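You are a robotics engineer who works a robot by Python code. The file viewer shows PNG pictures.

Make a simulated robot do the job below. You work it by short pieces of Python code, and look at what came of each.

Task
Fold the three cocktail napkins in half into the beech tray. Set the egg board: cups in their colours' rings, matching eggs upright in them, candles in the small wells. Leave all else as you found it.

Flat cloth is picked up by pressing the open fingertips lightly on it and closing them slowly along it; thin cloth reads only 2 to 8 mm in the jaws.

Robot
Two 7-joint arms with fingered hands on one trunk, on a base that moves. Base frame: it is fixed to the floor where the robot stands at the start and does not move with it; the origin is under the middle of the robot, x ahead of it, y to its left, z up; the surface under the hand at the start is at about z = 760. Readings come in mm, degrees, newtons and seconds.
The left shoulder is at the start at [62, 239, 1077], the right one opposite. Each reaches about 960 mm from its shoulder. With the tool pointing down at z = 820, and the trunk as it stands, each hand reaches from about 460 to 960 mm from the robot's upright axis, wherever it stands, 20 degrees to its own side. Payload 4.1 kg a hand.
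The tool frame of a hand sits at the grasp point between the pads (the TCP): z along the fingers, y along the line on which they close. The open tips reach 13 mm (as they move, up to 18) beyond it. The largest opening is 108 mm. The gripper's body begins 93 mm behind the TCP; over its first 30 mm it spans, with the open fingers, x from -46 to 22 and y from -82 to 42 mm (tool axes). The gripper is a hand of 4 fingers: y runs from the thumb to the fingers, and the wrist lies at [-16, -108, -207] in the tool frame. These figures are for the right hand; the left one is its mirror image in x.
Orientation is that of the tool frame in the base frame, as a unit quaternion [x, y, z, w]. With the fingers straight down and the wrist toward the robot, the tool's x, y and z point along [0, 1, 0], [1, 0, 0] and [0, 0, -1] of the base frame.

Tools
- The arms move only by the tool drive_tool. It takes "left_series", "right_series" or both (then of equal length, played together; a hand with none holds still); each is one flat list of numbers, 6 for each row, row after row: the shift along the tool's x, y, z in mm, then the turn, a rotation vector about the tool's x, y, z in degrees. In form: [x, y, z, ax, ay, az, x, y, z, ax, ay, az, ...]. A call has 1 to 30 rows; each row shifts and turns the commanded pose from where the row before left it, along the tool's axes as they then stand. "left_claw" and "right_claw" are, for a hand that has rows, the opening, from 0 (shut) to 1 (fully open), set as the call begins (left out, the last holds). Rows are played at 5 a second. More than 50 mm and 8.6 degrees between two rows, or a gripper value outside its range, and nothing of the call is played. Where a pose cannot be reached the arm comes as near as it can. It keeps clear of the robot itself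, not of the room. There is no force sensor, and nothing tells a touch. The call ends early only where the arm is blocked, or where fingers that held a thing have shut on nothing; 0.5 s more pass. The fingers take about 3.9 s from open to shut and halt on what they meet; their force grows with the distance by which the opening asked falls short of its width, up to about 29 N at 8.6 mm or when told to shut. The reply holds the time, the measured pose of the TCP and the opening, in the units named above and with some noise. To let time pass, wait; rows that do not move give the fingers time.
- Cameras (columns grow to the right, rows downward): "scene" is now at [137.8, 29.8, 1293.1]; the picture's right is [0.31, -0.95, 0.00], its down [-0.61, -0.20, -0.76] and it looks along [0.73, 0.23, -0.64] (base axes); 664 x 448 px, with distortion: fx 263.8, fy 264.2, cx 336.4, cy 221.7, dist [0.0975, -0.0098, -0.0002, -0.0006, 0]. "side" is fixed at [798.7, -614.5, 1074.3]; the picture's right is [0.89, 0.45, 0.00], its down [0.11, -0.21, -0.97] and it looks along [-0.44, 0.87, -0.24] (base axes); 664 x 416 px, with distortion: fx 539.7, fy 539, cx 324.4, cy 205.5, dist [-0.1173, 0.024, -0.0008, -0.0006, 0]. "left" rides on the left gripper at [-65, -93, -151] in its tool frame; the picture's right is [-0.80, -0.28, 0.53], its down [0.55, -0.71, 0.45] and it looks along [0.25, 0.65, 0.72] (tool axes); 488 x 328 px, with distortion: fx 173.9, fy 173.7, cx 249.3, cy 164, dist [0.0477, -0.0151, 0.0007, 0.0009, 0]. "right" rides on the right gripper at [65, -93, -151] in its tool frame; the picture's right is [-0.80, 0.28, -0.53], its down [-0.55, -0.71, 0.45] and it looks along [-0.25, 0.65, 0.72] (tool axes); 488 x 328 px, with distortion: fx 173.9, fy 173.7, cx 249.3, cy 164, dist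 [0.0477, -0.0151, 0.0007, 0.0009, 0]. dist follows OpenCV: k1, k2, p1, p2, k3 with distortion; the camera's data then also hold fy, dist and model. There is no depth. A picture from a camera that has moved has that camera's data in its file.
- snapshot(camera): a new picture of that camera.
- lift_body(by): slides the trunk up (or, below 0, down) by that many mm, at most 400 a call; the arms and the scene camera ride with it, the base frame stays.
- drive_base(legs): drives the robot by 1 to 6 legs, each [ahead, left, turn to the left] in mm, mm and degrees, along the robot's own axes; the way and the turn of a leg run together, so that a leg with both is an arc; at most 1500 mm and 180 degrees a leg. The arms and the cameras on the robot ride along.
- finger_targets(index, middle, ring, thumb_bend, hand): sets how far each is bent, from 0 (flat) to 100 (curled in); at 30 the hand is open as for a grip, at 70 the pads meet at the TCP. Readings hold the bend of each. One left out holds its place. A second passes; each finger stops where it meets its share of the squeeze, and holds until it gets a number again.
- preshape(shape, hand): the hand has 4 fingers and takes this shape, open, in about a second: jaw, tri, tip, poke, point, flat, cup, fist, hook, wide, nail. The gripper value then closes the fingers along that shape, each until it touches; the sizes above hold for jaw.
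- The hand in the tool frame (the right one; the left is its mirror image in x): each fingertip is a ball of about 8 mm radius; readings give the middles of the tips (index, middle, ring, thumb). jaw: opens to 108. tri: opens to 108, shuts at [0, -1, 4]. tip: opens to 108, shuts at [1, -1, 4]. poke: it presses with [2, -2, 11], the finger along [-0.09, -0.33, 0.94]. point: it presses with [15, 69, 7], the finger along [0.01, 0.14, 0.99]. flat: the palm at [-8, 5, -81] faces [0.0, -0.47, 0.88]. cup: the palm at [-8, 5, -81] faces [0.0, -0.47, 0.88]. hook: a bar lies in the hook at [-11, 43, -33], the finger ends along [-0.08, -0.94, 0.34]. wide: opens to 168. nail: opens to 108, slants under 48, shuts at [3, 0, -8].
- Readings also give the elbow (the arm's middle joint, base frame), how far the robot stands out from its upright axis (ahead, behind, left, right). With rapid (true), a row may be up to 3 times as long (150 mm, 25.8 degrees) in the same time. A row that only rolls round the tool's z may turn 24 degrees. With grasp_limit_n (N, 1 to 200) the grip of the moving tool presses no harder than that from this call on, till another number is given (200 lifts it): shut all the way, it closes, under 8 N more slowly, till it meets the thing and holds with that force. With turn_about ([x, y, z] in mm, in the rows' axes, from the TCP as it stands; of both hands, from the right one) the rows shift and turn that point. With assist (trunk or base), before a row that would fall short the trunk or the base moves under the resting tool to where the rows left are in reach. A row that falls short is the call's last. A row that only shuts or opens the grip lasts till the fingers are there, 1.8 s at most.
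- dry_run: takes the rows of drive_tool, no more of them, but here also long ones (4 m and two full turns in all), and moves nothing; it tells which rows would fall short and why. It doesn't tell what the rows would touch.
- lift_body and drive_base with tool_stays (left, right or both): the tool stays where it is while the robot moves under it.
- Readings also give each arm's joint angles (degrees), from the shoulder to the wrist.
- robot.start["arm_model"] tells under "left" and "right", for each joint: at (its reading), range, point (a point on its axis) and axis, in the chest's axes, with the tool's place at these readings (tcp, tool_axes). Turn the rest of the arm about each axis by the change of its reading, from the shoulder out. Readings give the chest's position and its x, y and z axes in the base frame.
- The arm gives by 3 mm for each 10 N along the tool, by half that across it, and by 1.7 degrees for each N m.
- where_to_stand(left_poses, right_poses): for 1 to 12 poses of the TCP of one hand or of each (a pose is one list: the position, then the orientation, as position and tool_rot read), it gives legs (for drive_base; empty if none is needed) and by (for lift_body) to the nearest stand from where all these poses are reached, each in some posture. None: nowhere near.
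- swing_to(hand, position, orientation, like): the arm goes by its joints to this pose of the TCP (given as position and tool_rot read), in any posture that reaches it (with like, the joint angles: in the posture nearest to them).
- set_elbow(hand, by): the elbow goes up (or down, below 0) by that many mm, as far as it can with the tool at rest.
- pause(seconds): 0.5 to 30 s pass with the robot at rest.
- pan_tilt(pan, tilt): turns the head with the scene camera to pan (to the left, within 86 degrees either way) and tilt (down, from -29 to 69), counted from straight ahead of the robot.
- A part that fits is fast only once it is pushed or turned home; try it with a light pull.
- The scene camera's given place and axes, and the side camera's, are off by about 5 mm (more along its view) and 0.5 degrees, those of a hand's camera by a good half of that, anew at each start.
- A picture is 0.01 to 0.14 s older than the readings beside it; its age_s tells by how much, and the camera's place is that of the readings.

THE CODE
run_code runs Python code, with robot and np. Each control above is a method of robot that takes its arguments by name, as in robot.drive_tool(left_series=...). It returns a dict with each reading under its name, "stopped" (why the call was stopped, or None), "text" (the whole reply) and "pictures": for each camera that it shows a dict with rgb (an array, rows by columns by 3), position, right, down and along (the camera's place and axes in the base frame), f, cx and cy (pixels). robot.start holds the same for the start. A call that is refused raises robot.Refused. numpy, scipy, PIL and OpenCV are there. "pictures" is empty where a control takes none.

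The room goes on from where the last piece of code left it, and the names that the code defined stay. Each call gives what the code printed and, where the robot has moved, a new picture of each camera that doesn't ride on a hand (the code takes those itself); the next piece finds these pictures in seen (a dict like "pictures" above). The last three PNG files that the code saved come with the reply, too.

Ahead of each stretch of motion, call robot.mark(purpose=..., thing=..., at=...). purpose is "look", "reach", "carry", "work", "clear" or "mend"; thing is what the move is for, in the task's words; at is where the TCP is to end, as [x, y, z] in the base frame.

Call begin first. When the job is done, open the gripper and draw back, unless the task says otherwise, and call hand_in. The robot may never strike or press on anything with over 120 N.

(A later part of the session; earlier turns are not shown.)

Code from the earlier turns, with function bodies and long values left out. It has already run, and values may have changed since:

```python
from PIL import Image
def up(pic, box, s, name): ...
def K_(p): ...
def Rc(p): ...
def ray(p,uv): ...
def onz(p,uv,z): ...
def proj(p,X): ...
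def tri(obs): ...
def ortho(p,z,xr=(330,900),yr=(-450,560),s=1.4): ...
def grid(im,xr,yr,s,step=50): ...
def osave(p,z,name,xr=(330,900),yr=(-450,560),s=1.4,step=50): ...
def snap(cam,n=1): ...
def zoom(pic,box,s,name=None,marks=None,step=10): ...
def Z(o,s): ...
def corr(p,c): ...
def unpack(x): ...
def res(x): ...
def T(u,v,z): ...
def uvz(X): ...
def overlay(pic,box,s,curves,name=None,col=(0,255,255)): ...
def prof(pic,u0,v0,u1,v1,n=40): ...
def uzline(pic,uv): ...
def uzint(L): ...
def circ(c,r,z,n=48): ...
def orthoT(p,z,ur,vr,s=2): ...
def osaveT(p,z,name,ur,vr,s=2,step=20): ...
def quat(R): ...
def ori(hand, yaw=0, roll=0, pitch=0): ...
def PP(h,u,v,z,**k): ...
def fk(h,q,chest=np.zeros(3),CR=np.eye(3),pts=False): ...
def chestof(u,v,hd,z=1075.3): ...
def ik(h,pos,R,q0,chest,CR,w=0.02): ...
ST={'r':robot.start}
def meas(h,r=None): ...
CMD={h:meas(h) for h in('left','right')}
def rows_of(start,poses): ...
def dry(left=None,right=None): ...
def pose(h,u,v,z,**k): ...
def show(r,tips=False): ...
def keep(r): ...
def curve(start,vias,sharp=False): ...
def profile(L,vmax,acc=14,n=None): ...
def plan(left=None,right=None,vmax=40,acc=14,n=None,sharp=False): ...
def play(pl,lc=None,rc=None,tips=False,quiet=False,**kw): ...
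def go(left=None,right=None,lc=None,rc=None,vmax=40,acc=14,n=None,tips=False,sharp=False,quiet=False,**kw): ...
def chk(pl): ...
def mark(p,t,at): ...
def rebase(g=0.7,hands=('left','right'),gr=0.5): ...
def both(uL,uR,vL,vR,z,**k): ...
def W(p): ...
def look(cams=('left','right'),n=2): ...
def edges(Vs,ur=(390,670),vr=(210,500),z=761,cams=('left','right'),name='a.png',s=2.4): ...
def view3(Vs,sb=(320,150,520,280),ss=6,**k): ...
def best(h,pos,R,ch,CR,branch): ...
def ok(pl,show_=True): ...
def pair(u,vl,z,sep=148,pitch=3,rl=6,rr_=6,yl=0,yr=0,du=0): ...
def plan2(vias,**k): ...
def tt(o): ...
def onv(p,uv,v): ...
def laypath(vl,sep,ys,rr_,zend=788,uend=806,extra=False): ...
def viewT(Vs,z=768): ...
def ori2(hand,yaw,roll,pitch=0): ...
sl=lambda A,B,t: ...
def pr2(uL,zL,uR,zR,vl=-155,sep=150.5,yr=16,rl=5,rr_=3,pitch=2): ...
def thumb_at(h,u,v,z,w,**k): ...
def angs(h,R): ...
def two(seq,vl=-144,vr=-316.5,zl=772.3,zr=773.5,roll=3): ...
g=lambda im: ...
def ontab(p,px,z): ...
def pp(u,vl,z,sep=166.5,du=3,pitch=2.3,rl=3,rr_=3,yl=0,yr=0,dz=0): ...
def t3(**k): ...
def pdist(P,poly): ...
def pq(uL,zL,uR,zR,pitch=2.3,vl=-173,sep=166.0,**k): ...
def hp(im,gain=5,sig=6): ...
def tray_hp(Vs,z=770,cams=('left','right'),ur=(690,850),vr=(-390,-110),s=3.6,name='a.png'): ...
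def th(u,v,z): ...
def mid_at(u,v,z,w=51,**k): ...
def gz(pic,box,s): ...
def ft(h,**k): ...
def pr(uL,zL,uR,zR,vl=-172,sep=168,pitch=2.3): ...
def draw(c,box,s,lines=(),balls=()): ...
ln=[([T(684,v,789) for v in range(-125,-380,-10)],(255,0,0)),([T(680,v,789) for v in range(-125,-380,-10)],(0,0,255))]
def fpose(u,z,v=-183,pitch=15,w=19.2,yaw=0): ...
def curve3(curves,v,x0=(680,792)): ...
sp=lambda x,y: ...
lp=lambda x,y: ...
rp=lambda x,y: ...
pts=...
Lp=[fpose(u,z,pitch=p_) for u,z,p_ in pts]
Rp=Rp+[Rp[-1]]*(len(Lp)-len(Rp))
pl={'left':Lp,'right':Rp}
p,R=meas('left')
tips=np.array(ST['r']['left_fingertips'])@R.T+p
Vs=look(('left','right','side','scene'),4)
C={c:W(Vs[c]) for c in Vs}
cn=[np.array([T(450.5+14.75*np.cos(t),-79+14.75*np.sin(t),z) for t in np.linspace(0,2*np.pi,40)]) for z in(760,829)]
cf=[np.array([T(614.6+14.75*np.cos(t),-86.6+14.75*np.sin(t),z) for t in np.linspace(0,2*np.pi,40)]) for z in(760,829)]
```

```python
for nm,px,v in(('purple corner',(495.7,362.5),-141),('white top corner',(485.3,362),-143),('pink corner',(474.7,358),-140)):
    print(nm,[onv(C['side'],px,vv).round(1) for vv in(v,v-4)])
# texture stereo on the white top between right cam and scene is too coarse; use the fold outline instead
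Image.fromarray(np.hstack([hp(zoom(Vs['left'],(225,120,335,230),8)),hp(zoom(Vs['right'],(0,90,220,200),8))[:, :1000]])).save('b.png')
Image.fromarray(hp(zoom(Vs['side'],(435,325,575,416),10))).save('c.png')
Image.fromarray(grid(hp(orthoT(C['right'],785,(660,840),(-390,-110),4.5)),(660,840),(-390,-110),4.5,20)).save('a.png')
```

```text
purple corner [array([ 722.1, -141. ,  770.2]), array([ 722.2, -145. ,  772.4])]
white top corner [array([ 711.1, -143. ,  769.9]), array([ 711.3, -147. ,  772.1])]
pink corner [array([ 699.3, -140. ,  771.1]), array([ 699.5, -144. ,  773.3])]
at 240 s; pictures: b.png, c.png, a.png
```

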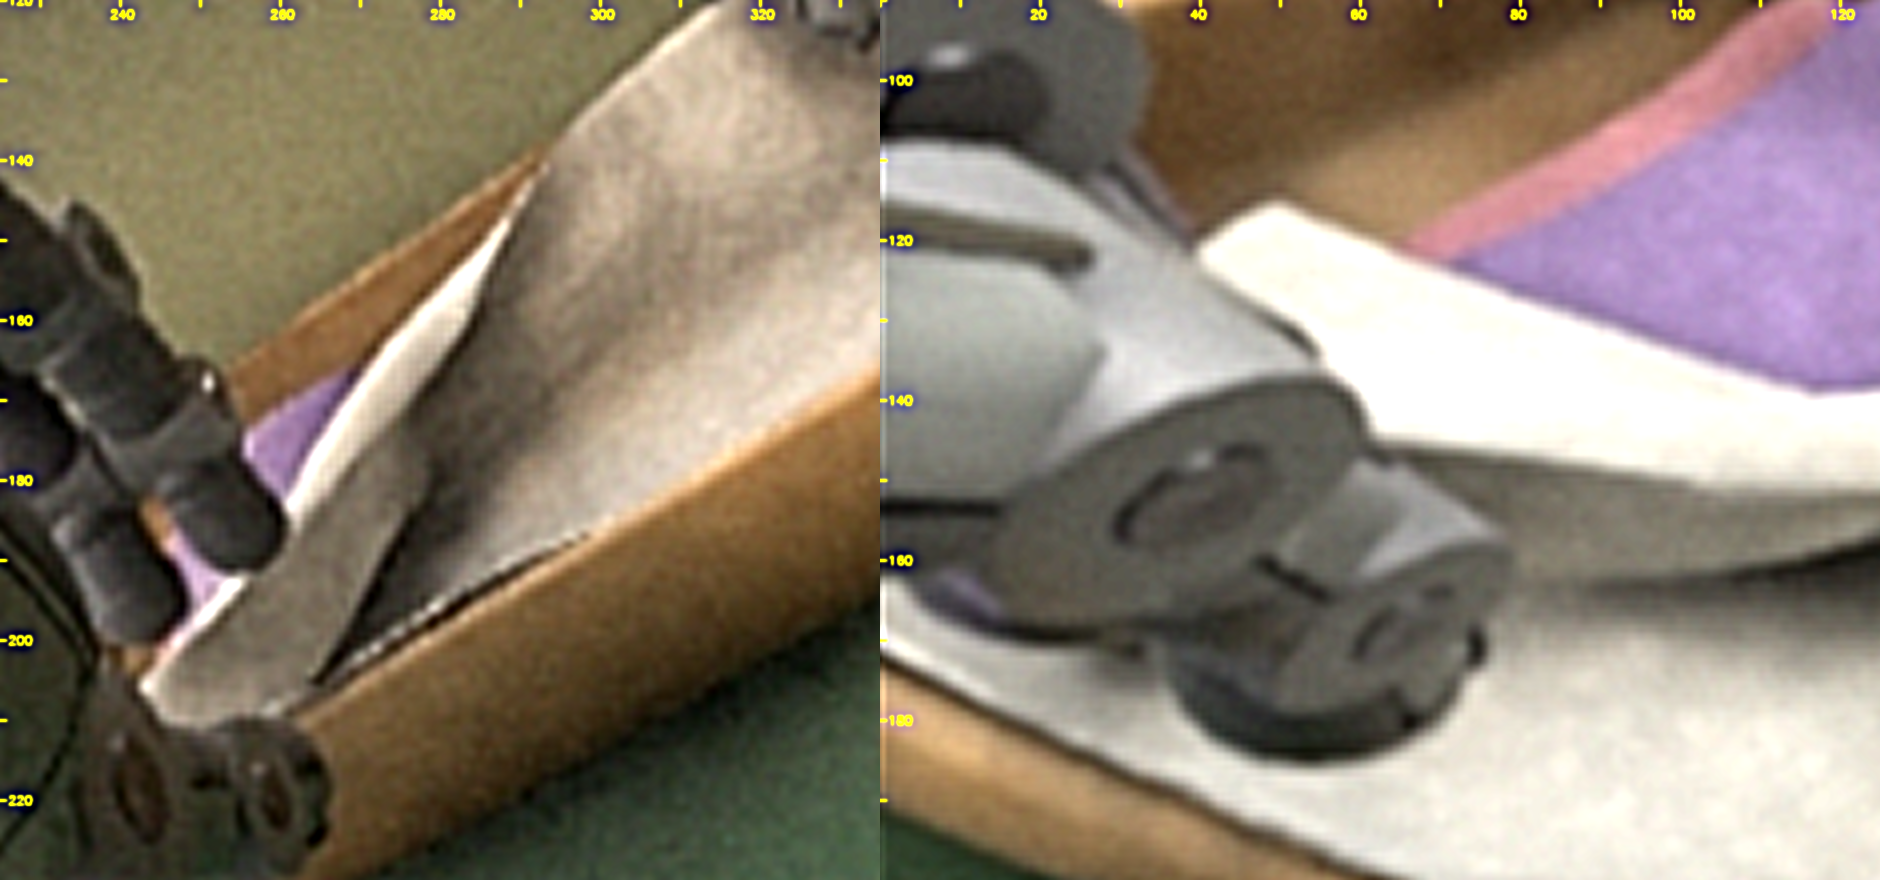

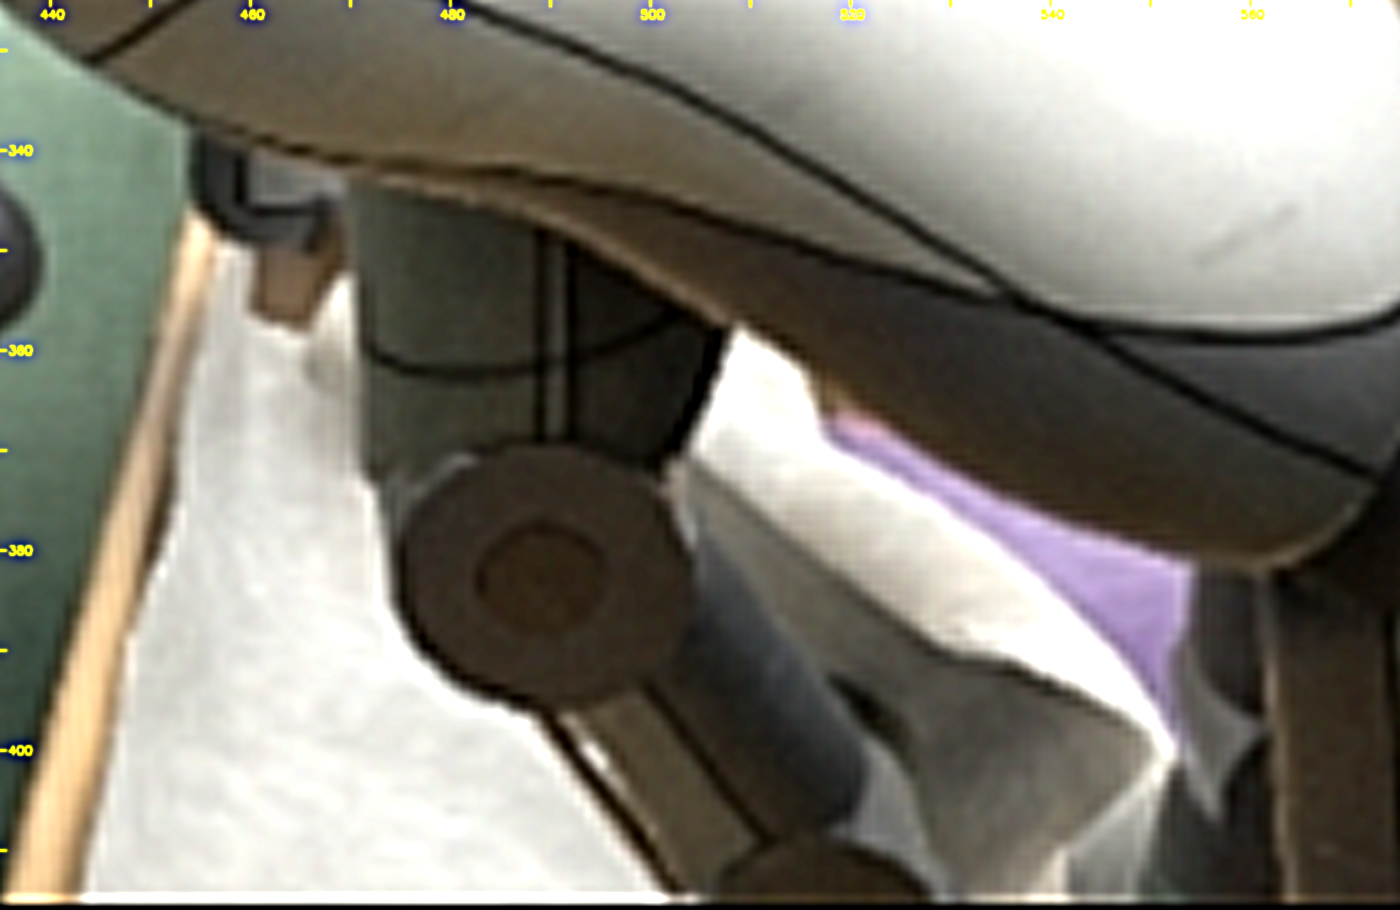

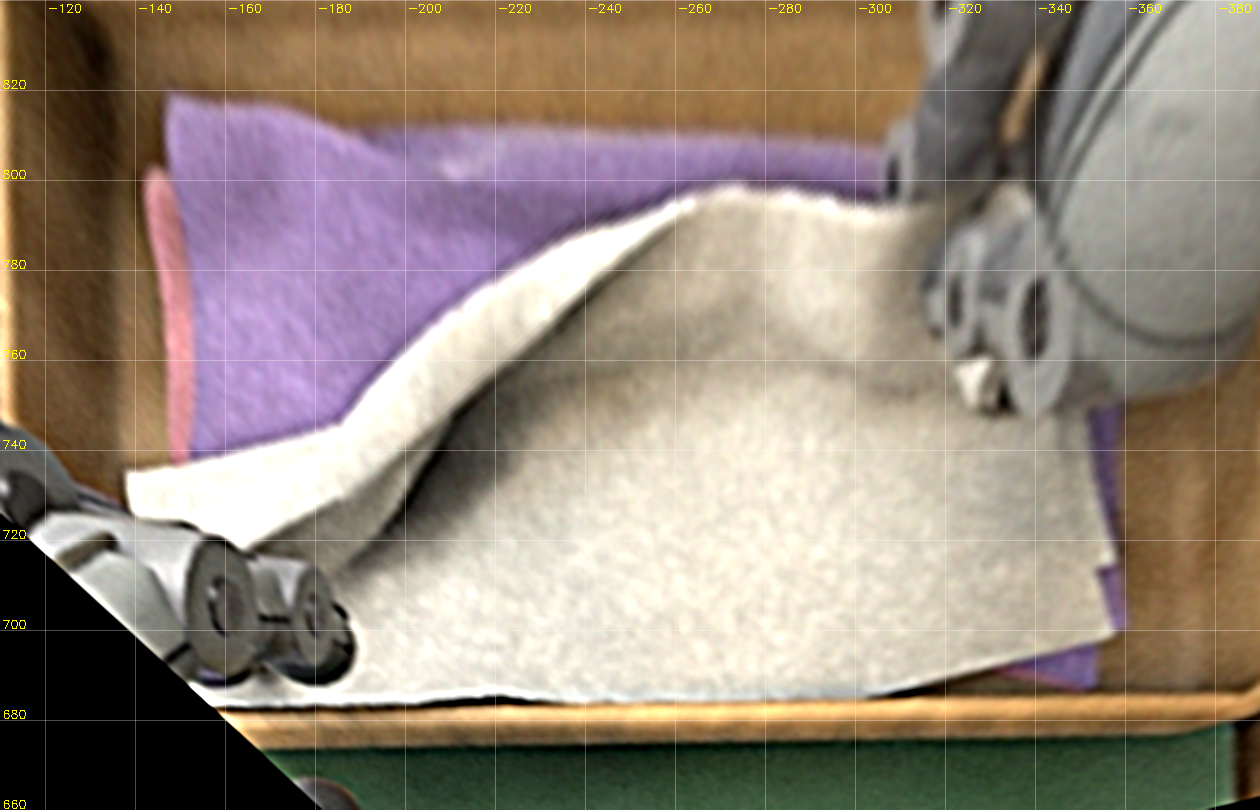

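```python
def spose(u,z,v=-186,pitch=-10,w=90,roll=5):
    R=ori('left',roll=roll,pitch=pitch)
    return (T(u-1.5,v,z)-R@np.array([0,w/2+7.5,4.0]),R)
# turn upright while opening, fingers staying above the rim
n=13; Lp=[]
p0,R0_=CMD['left']; f0=uvz(p0+R0_@np.array([0,17.5,4.0]))
for i in range(1,n+1):
    s_=i/n; e=s_*s_*(3-2*s_); w_=min(90,20+28*0.2*i)
    Lp.append(spose(f0[0]+1.5+(693-f0[0]-1.5)*e,f0[2]+(806-f0[2])*e+14*np.sin(np.pi*s_),v=f0[1]+(-186-f0[1])*e,pitch=34+(-10-34)*e,w=w_,roll=5*e))
print(ok({'left':Lp}),[uvz(p[0]).round(0).tolist() for p in Lp[::3]])
mark('mend','white cocktail napkin',Lp[-1][0])
r=play({'left':Lp},lc=91.5/108,tips=True)
Vs=look(('left','right','side'),3); C={c:W(Vs[c]) for c in Vs}
p,R=meas('left'); tips=np.array(ST['r']['left_fingertips'])@R.T+p; bl=[(t,8) for t in tips]
Image.fromarray(draw('side',(405,310,525,410),9,ln,bl)).save('c.png')
Image.fromarray(np.hstack([draw('left',(190,90,330,230),6,ln,()),draw('right',(0,90,140,230),6,ln,())])).save('b.png')
```

```text
True [[670.0, -189.0, 810.0], [662.0, -188.0, 816.0], [653.0, -187.0, 822.0], [646.0, -186.0, 824.0], [640.0, -185.0, 819.0]]
left uvz [ 640.49 -184.86  818.6 ] err [-0.01  0.   -0.41] rot [0.01 0.2  0.21] w 91.6 bend [36.0, 36.0, 36.0, 36.0] elbow [ 436.  165. 1005.] q [ 60.  19. -68.  96.  36. -86.  84.]
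   tips [[-9.1, 52.0, 3.9], [10.7, 53.6, 3.6], [28.0, 53.7, -0.1], [6.5, -52.7, 3.3]] 
   -> [[691.0, -194.9, 806.4], [692.6, -175.1, 804.7], [693.2, -157.6, 806.8], [588.0, -178.1, 824.1]]
right uvz [ 749.92 -323.26  803.  ] err [0.92 1.74 0.  ] rot [-0.29 -0.04  0.22] w 2.8 bend [56.0, 67.0, 68.0, 79.0] elbow [ 391. -571. 1082.] q [  59.   50.  -61.   80. -131.   53. -130.]
   tips [[11.3, 21.1, 7.8], [-9.6, 11.1, 6.0], [-27.1, 10.8, 0.2], [5.0, 11.1, -4.4]] 
   -> [[771.3, -311.6, 796.6], [761.3, -332.5, 797.0], [760.8, -350.3, 802.0], [760.8, -318.5, 808.1]]
t 242.8 base [16.7, -113.7, 6.0] chest [25.4, -109.1, 1170.9]
at 243 s; pictures: scene, side, c.png, b.png
```

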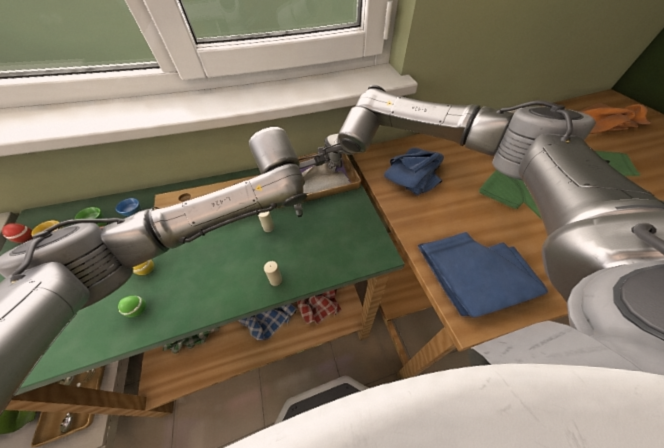

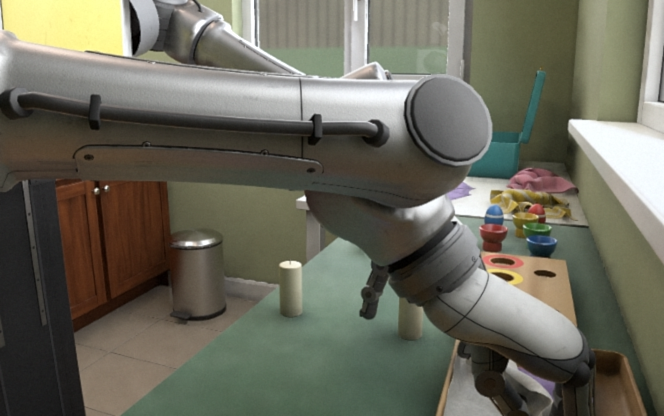

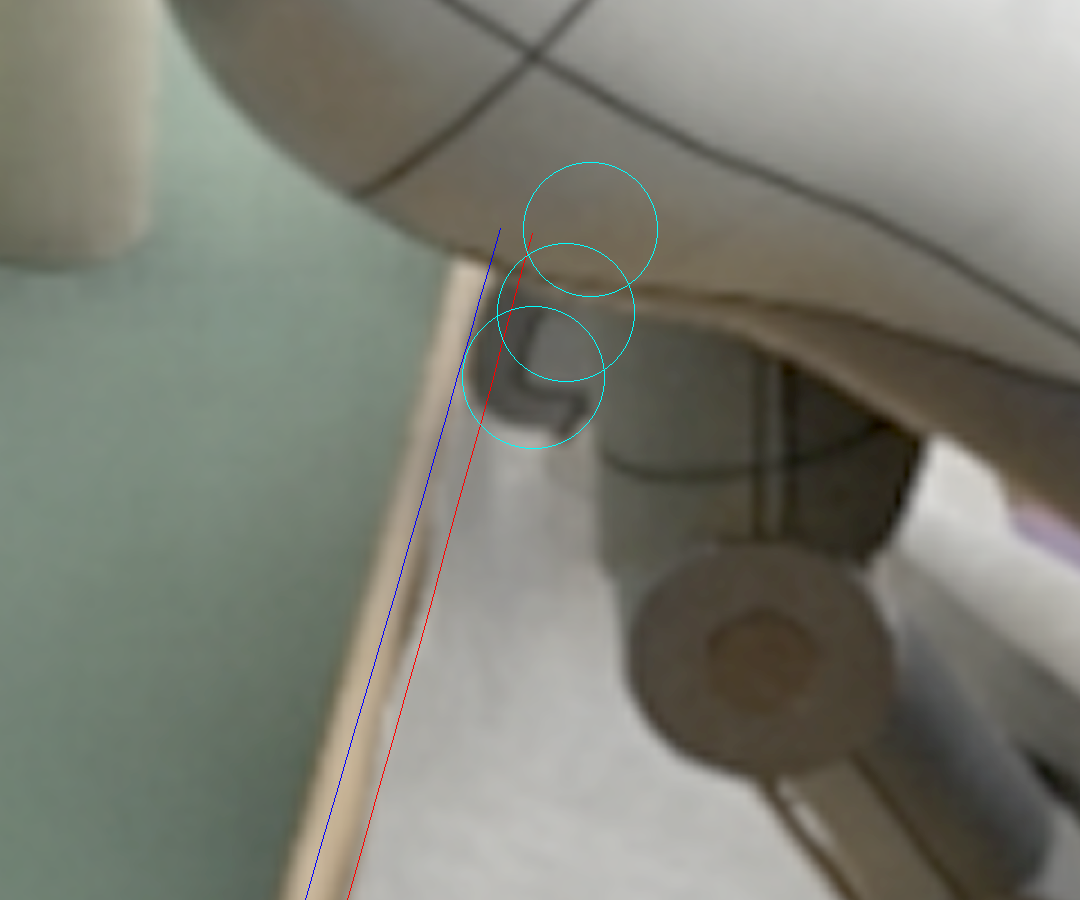

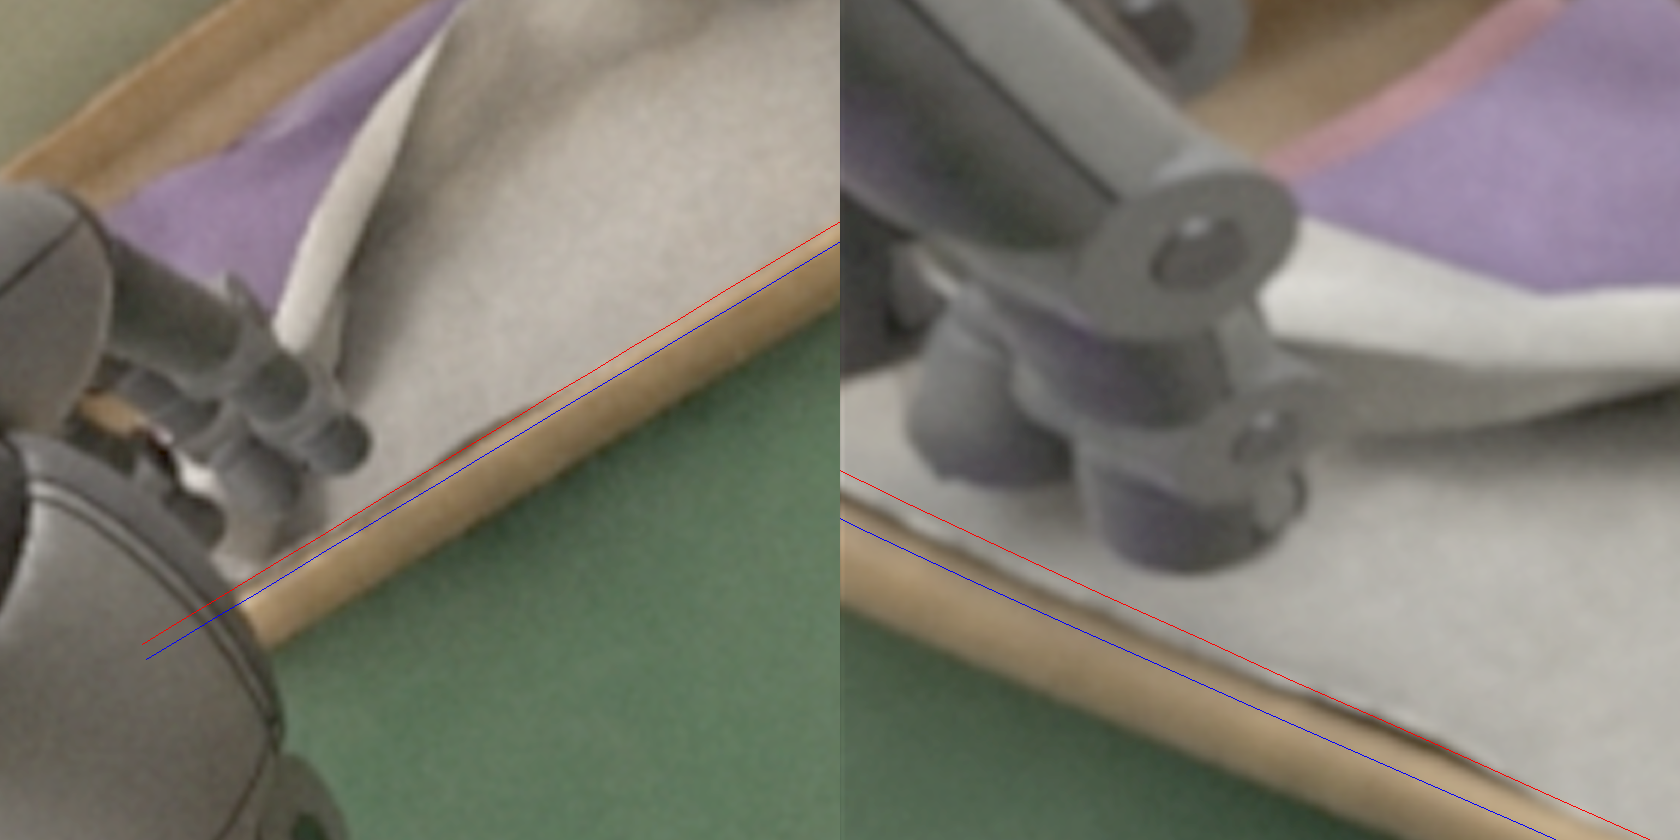

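```python
pts=[(692.5,799),(691.5,792.5),(690.2,790),(690.2,787.5),(690.8,784),(691.4,781),(692.3,778.8),(695,779),(700,780),(707,782),(716,783.5),(727,784.5),(738,785),(746,785.3),(750,785.5)]
Lp=[spose(u,z) for u,z in pts]
Rp=plan(right=[pose('right',766,-331,806,roll=3,pitch=2.3)],n=6)['right']; Rp=[CMD['right']]*(len(Lp)-len(Rp))+Rp
pl={'left':Lp,'right':Rp}
print(ok(pl))
mark('mend','white cocktail napkin',Lp[-1][0])
r=play(pl,tips=True)
Vs=look(('left','right','side'),4); C={c:W(Vs[c]) for c in Vs}
tray_hp(Vs,z=775,ur=(660,840),vr=(-390,-110),s=3.2)
Image.fromarray(np.hstack([gz(Vs['left'],(180,80,400,280),4.2),gz(Vs['right'],(0,70,200,270),4.2)])).save('b.png')
zoom(Vs['side'],(430,320,590,416),8,'c.png')
```

```text
True
left uvz [ 697.61 -184.73  798.1 ] err [ 0.12  0.13 -0.41] rot [0.01 0.2  0.21] w 91.2 bend [36.0, 36.0, 36.0, 36.0] elbow [ 442.  143. 1015.] q [ 63.  16. -68.  81.  38. -77.  78.]
   tips [[-9.1, 52.0, 3.9], [9.9, 52.9, 4.3], [28.0, 53.7, -0.1], [6.5, -52.7, 3.3]] 
   -> [[748.1, -194.7, 785.9], [748.9, -175.8, 783.7], [750.4, -157.4, 786.3], [645.1, -177.9, 803.6]]
right uvz [ 767.04 -328.78  806.1 ] err [1.04 2.22 0.1 ] rot [-0.29 -0.04  0.22] w 2.8 bend [56.0, 67.0, 68.0, 79.0] elbow [ 397. -565. 1084.] q [  60.   49.  -61.   75. -129.   51. -133.]
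   tips [[11.3, 21.1, 7.8], [-9.6, 11.1, 6.0], [-27.1, 10.8, 0.2], [5.0, 11.1, -4.4]] 
   -> [[788.4, -317.1, 799.7], [778.4, -338.1, 800.1], [777.9, -355.8, 805.1], [777.9, -324.0, 811.2]]
t 246.3 base [16.7, -113.7, 6.0] chest [25.6, -109.1, 1171.4]
at 246 s; pictures: scene, side, a.png, b.png, c.png
```

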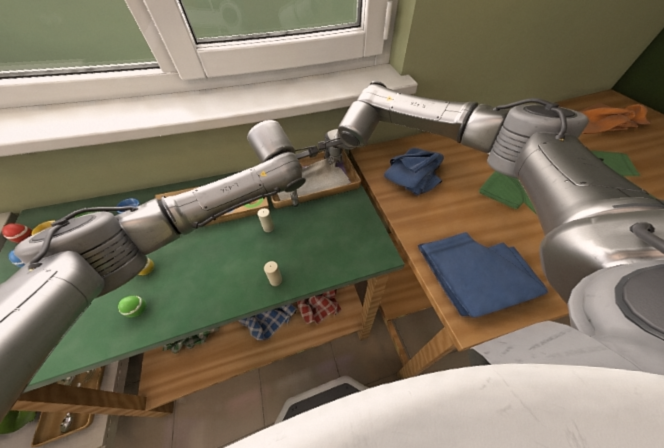

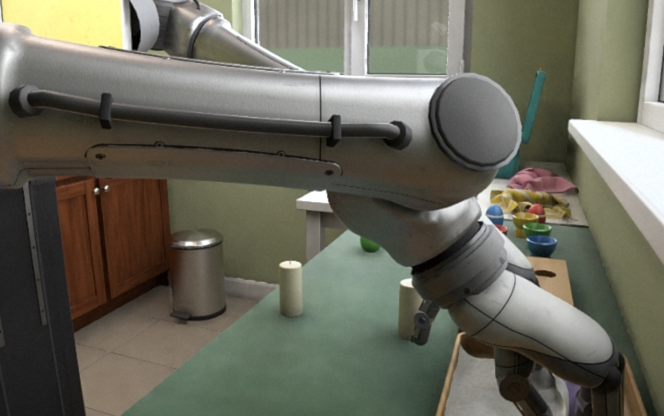

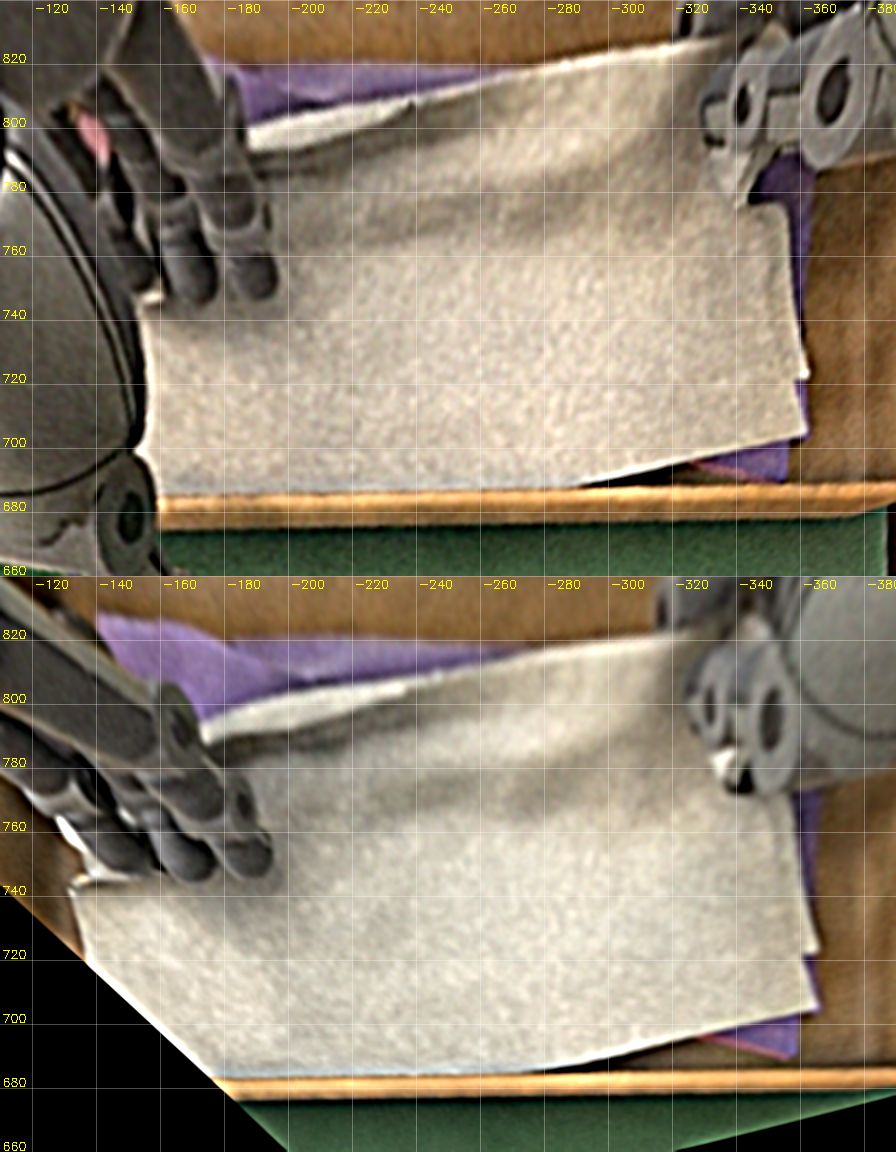

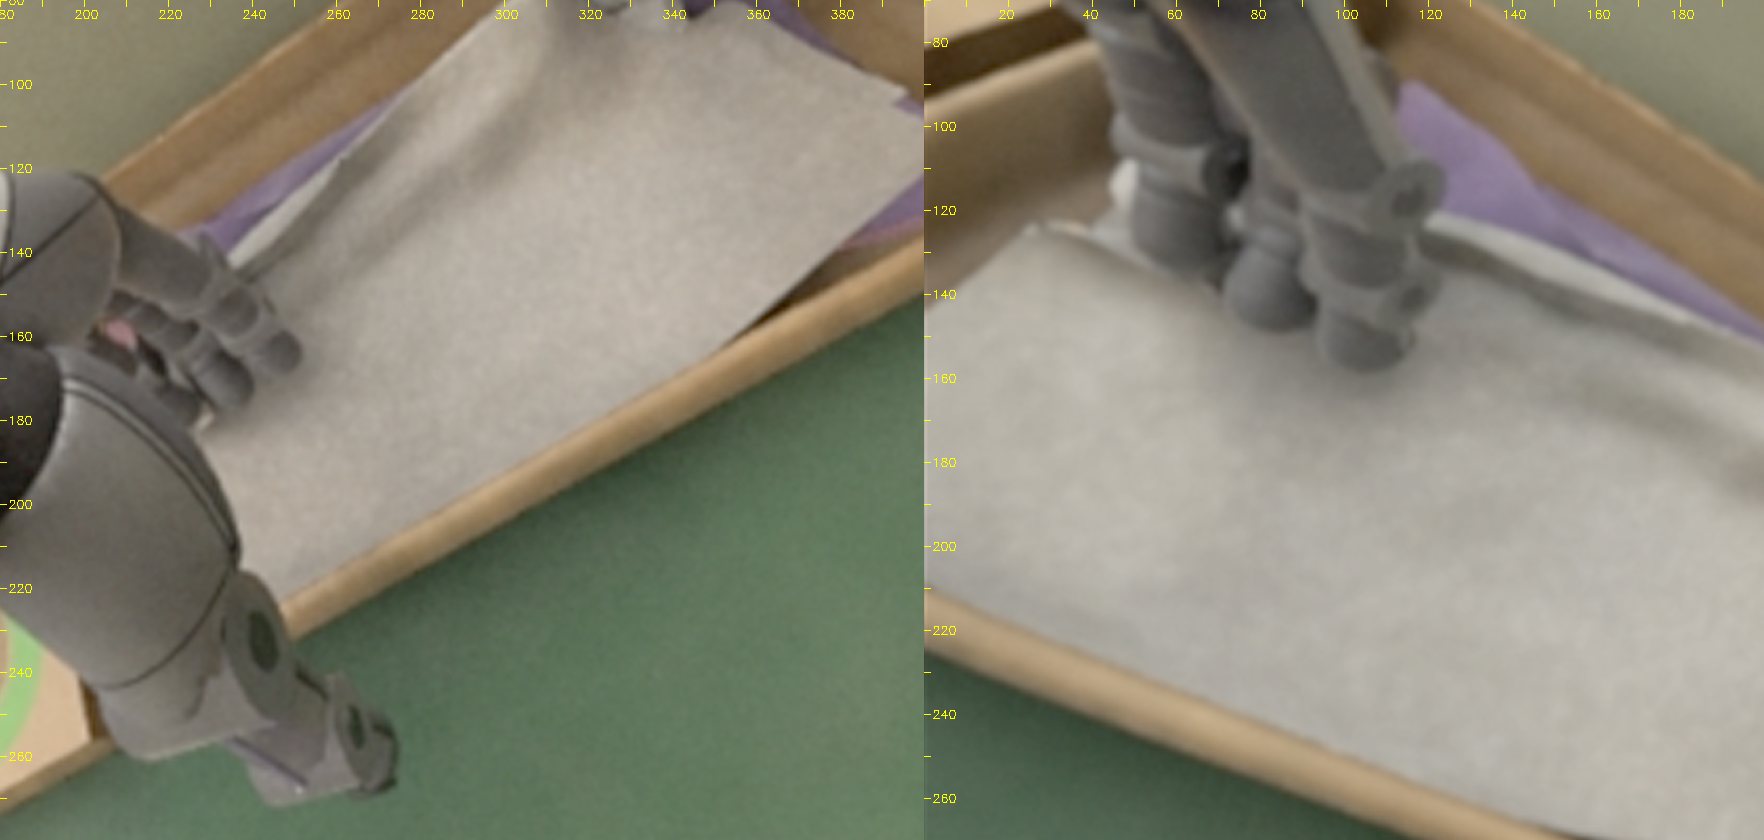

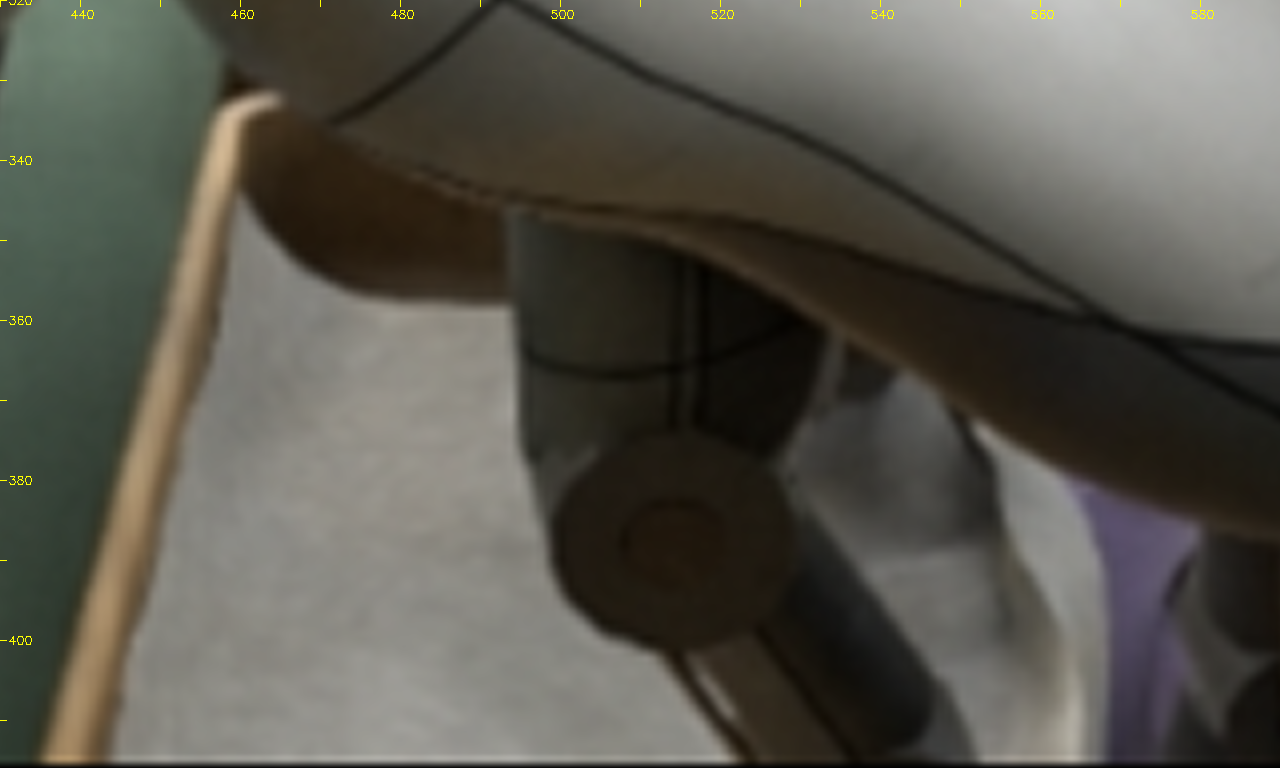

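```python
pts=[(752,785,-182),(757,784.5,-176),(765,784.2,-172),(775,784.2,-171),(785,784.5,-171),(793,785,-171),(797,785.3,-171)]
Lp=[spose(u,z,v=v_,roll=7) for u,z,v_ in pts]
Rp=plan(right=[pose('right',776,-333,804,roll=3,pitch=2.3)],n=len(Lp))['right']
pl={'left':Lp,'right':Rp}
print(ok(pl))
mark('mend','white cocktail napkin',Lp[-1][0])
r=play(pl,tips=True)
Vs=look(('left','right','side'),4); C={c:W(Vs[c]) for c in Vs}
tray_hp(Vs,z=775,ur=(660,850),vr=(-390,-110),s=3.1)
Image.fromarray(np.hstack([gz(Vs['left'],(180,80,400,280),4.2),gz(Vs['right'],(0,70,200,270),4.2)])).save('b.png')
zoom(Vs['side'],(430,320,610,416),7.5,'c.png')
```

```text
True
left uvz [ 744.56 -169.56  798.1 ] err [ 0.06 -0.15 -0.16] rot [-0.11  0.3   0.06] w 91.2 bend [36.0, 36.0, 36.0, 36.0] elbow [ 448.  135. 1025.] q [ 64.  16. -66.  72.  42. -70.  71.]
   tips [[-9.1, 52.0, 3.9], [9.9, 52.9, 4.3], [28.0, 53.7, -0.1], [6.5, -52.7, 3.3]] 
   -> [[795.0, -180.1, 786.2], [795.8, -161.3, 783.3], [797.4, -142.9, 785.2], [692.1, -162.4, 803.4]]
right uvz [ 777.44 -331.18  803.9 ] err [ 1.44  1.82 -0.1 ] rot [-0.29 -0.04  0.22] w 2.8 bend [56.0, 67.0, 68.0, 79.0] elbow [ 402. -559. 1083.] q [  60.   48.  -61.   72. -128.   50. -136.]
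   tips [[11.3, 21.1, 7.8], [-9.6, 11.1, 6.0], [-27.1, 10.8, 0.2], [5.0, 11.1, -4.4]] 
   -> [[798.8, -319.5, 797.5], [788.8, -340.5, 797.9], [788.3, -358.2, 802.9], [788.3, -326.4, 809.0]]
t 247.9 base [16.7, -113.7, 6.0] chest [25.9, -109.1, 1171.4]
at 248 s; pictures: scene, side, a.png, b.png, c.png
```

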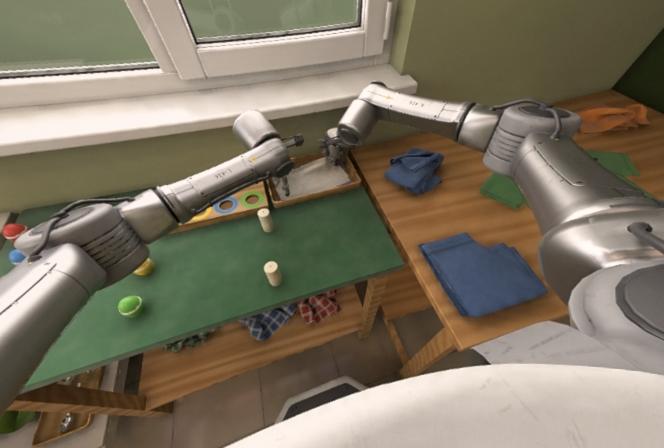

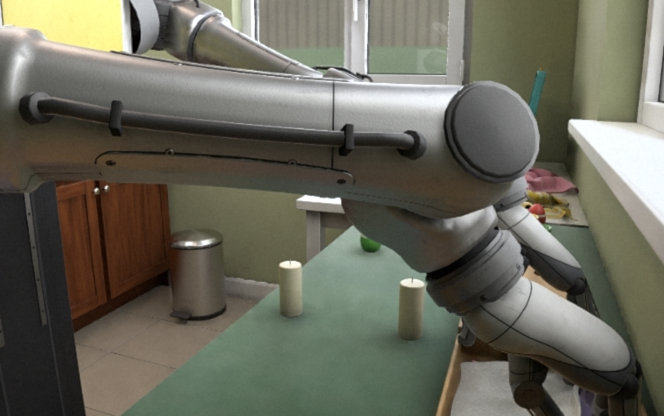

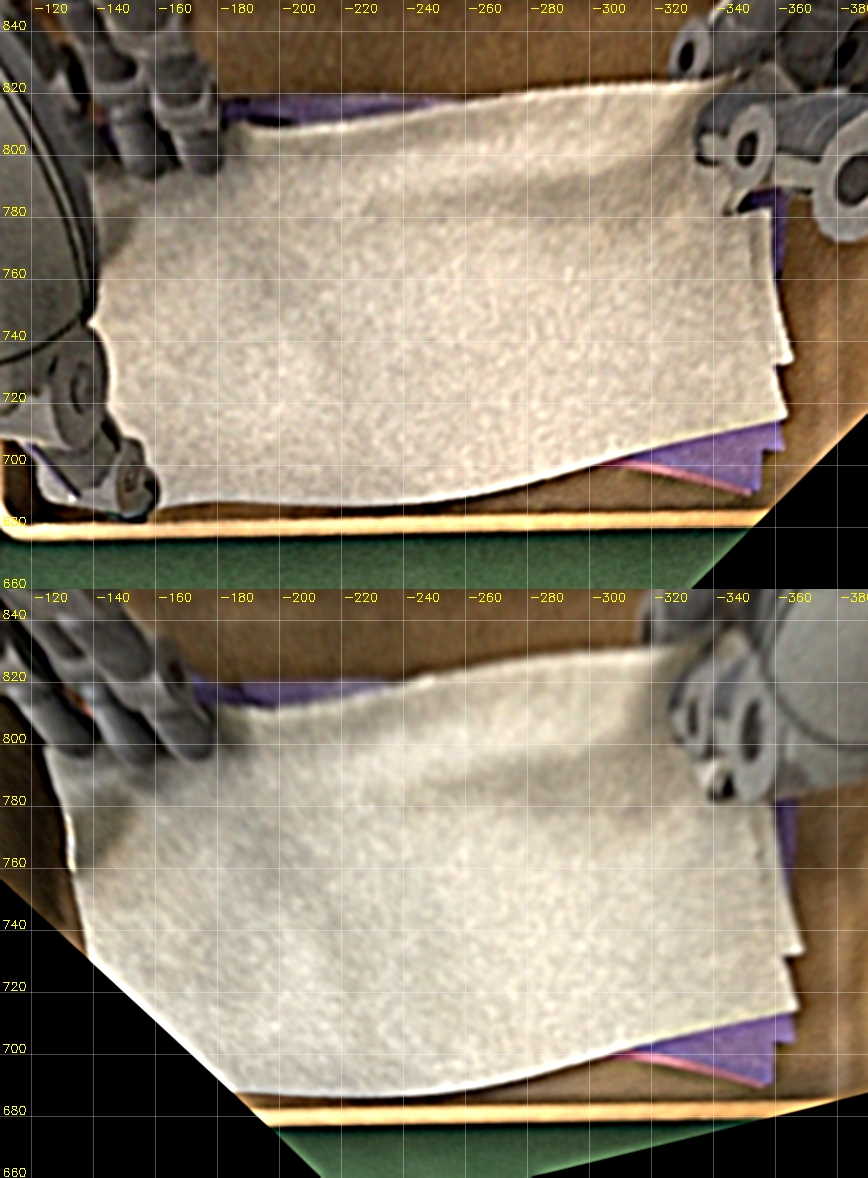

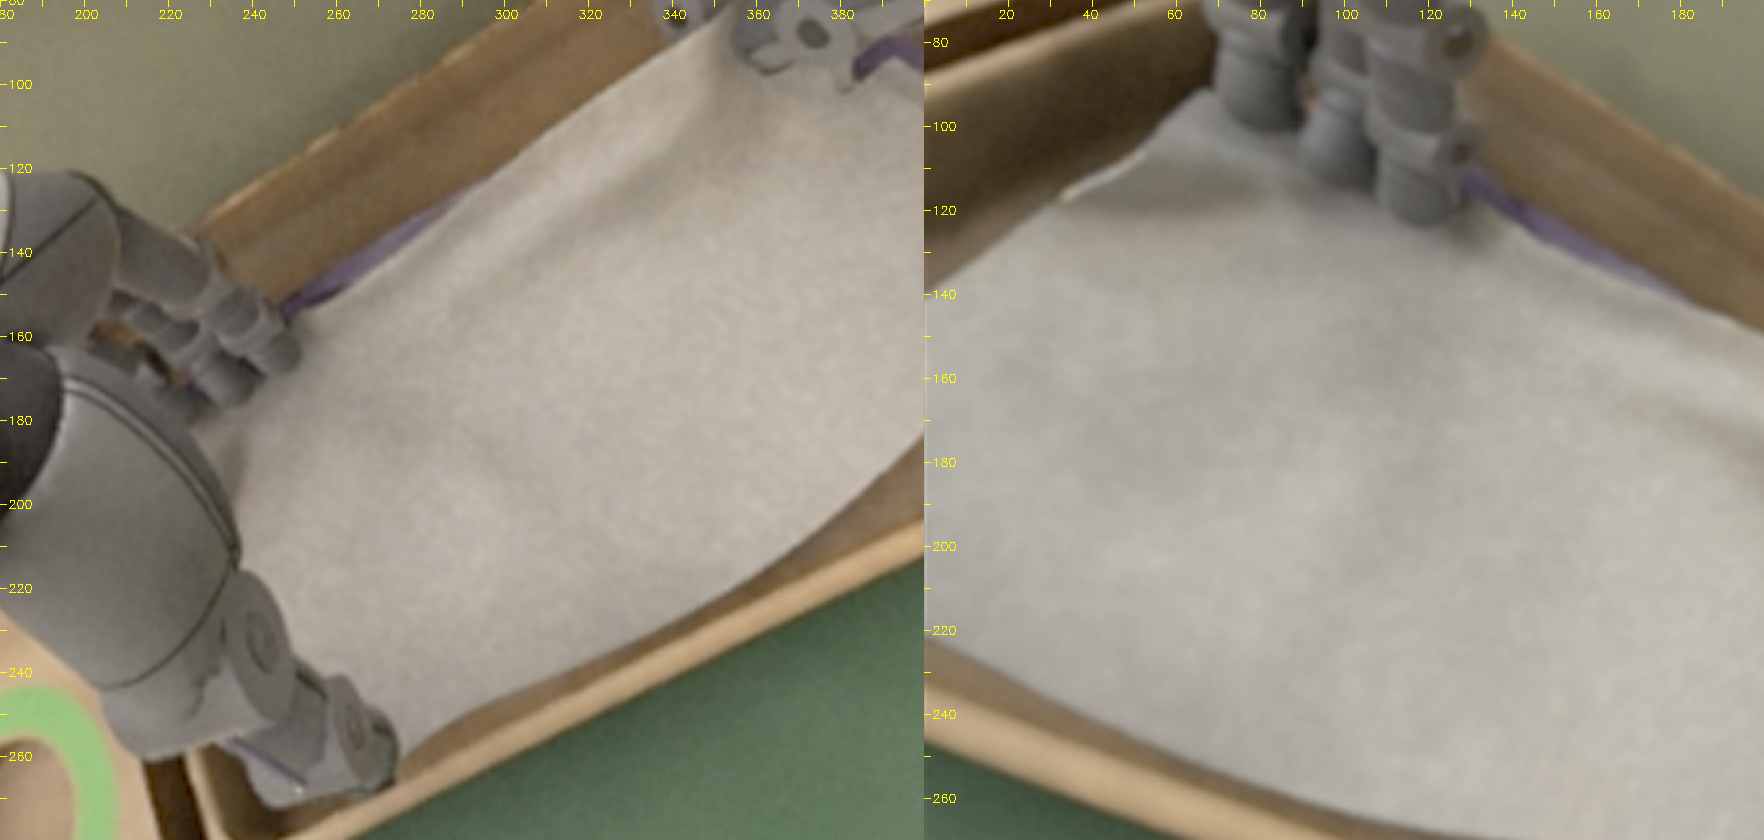

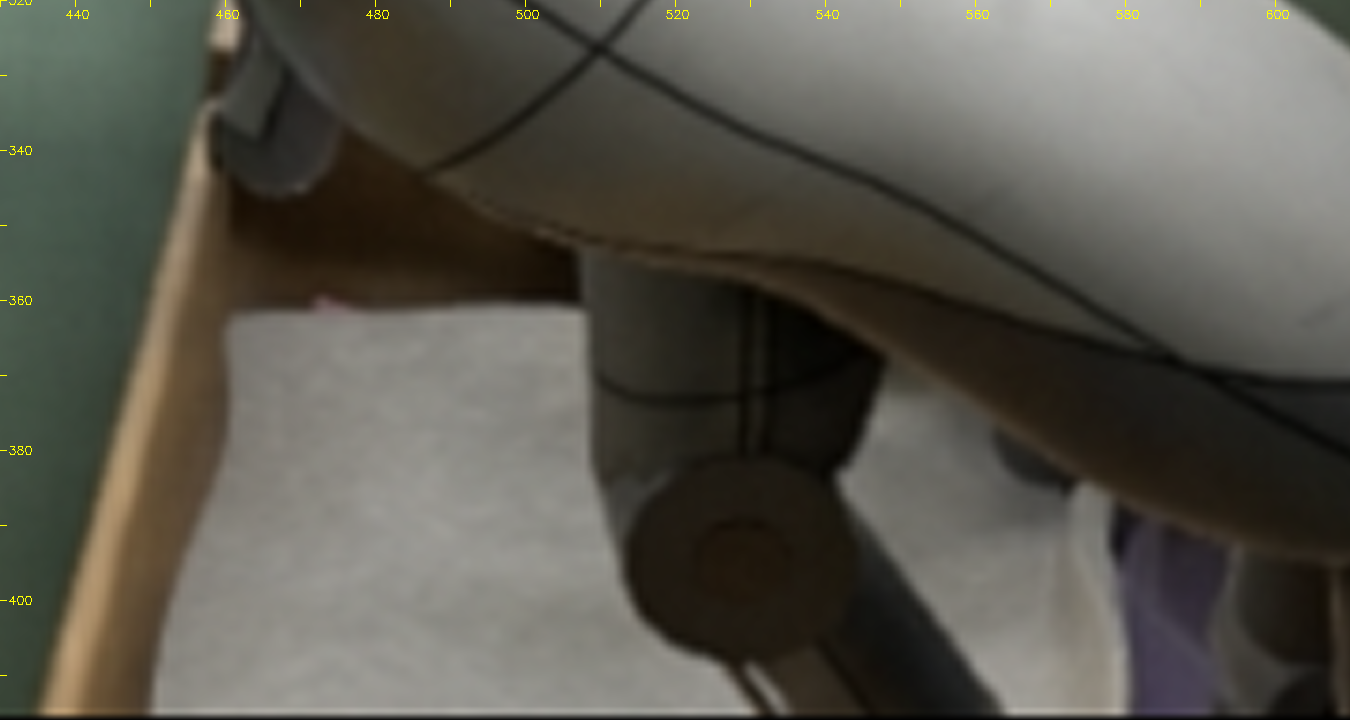

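```python
print(onv(C['side'],(460.3,361.5),-143))
def tpose(u,z,v,pitch,w=14):
    R=ori('right',roll=3,pitch=pitch)
    return (T(u-1.2,v-2,z)-R@np.array([0,-(w/2+7.7),3.0]),R)
print(uvz(tpose(762,801,-331,2.3)[0]),uvz(CMD['right'][0]))
Rp=[tpose(*x) for x in [(764,801,-331,3),(772,800,-332,6),(783,798,-333,11),(794,795,-334,16),(803,792,-335,21),(811,790,-335,25),(817,789,-335,27),(821,789,-335,28),(823,792,-335,28),(823,800,-335,28),(820,812,-335,26),(815,824,-335,22),(810,830,-335,20)]]
Lp=[spose(u,z,v=-171,roll=7) for u,z in [(798,785.3),(800,785.3),(803,785.4),(806,785.5),(809,785.7),(812,786),(815,786.3),(817,787),(818,791),(818,799),(816,810),(813,820),(810,825)]]
pl={'left':Lp,'right':Rp}
print(ok(pl))
mark('work','white cocktail napkin',Rp[7][0])
r=play(pl,rc=0.145,tips=True)
Vs=look(('left','right','side','scene'),4); C={c:W(Vs[c]) for c in Vs}
tray_hp(Vs,z=773,ur=(660,860),vr=(-390,-110),s=3.0)
Image.fromarray(np.hstack([zoom(Vs[c],(0,0,488,328),1.8,step=0) for c in('left','right')])).save('b.png')
zoom(Vs['side'],(430,320,664,416),6,'c.png')
```

```text
[ 684.22 -143.    765.62]
[ 775.37 -333.19  804.58] [ 776. -333.  804.]
right hand would fall short: row 7 (row 7: joint 5 at its end (1 is at the shoulder); short by 4.0 mm and 2.0 degrees; another posture of the arm reaches the last pose; with assist the robot looks for a place from which the rows are in reach)
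left fingertips at the last pose, as now bent (base frame): [[823.0, -94.0, 826.0], [821.0, -75.0, 824.0], [821.0, -57.0, 825.0], [718.0, -88.0, 843.0]]
right fingertips at the last pose, as now bent (base frame): [[874.0, -233.0, 839.0], [866.0, -255.0, 836.0], [866.0, -274.0, 841.0], [861.0, -242.0, 847.0]]
False
left uvz [ 762.8  -169.16  799.4 ] err [  5.3    0.25 -38.56] rot [-0.2   0.08  0.17] w 91.2 bend [36.0, 36.0, 36.0, 36.0] elbow [ 451.  123. 1035.] q [ 66.  15. -67.  67.  44. -68.  69.]
   tips [[-9.1, 52.0, 3.9], [9.9, 52.9, 4.3], [28.0, 53.7, -0.1], [6.5, -52.7, 3.3]] 
   -> [[813.3, -179.7, 787.7], [814.1, -160.9, 784.8], [815.6, -142.4, 786.7], [710.3, -162.1, 804.5]]
right uvz [ 824.15 -335.48  799.1 ] err [  2.56   1.93 -38.74] rot [-0.26 -5.52  0.08] w 14.4 bend [64.0, 64.0, 64.0, 64.0] elbow [ 367. -555. 1006.] q [  47.   43.  -46.   78. -164.   40. -123.]
   tips [[9.2, 14.7, 5.8], [-9.2, 14.9, 4.8], [-27.5, 16.0, 0.9], [0.3, -16.5, 3.3]] 
   -> [[839.9, -326.3, 800.6], [839.7, -344.7, 800.8], [839.1, -363.2, 803.9], [810.7, -334.8, 789.0]]
t 250.0 base [16.7, -113.7, 6.0] chest [25.7, -109.0, 1171.3]
at 250 s; pictures: scene, side, a.png, b.png, c.png
```

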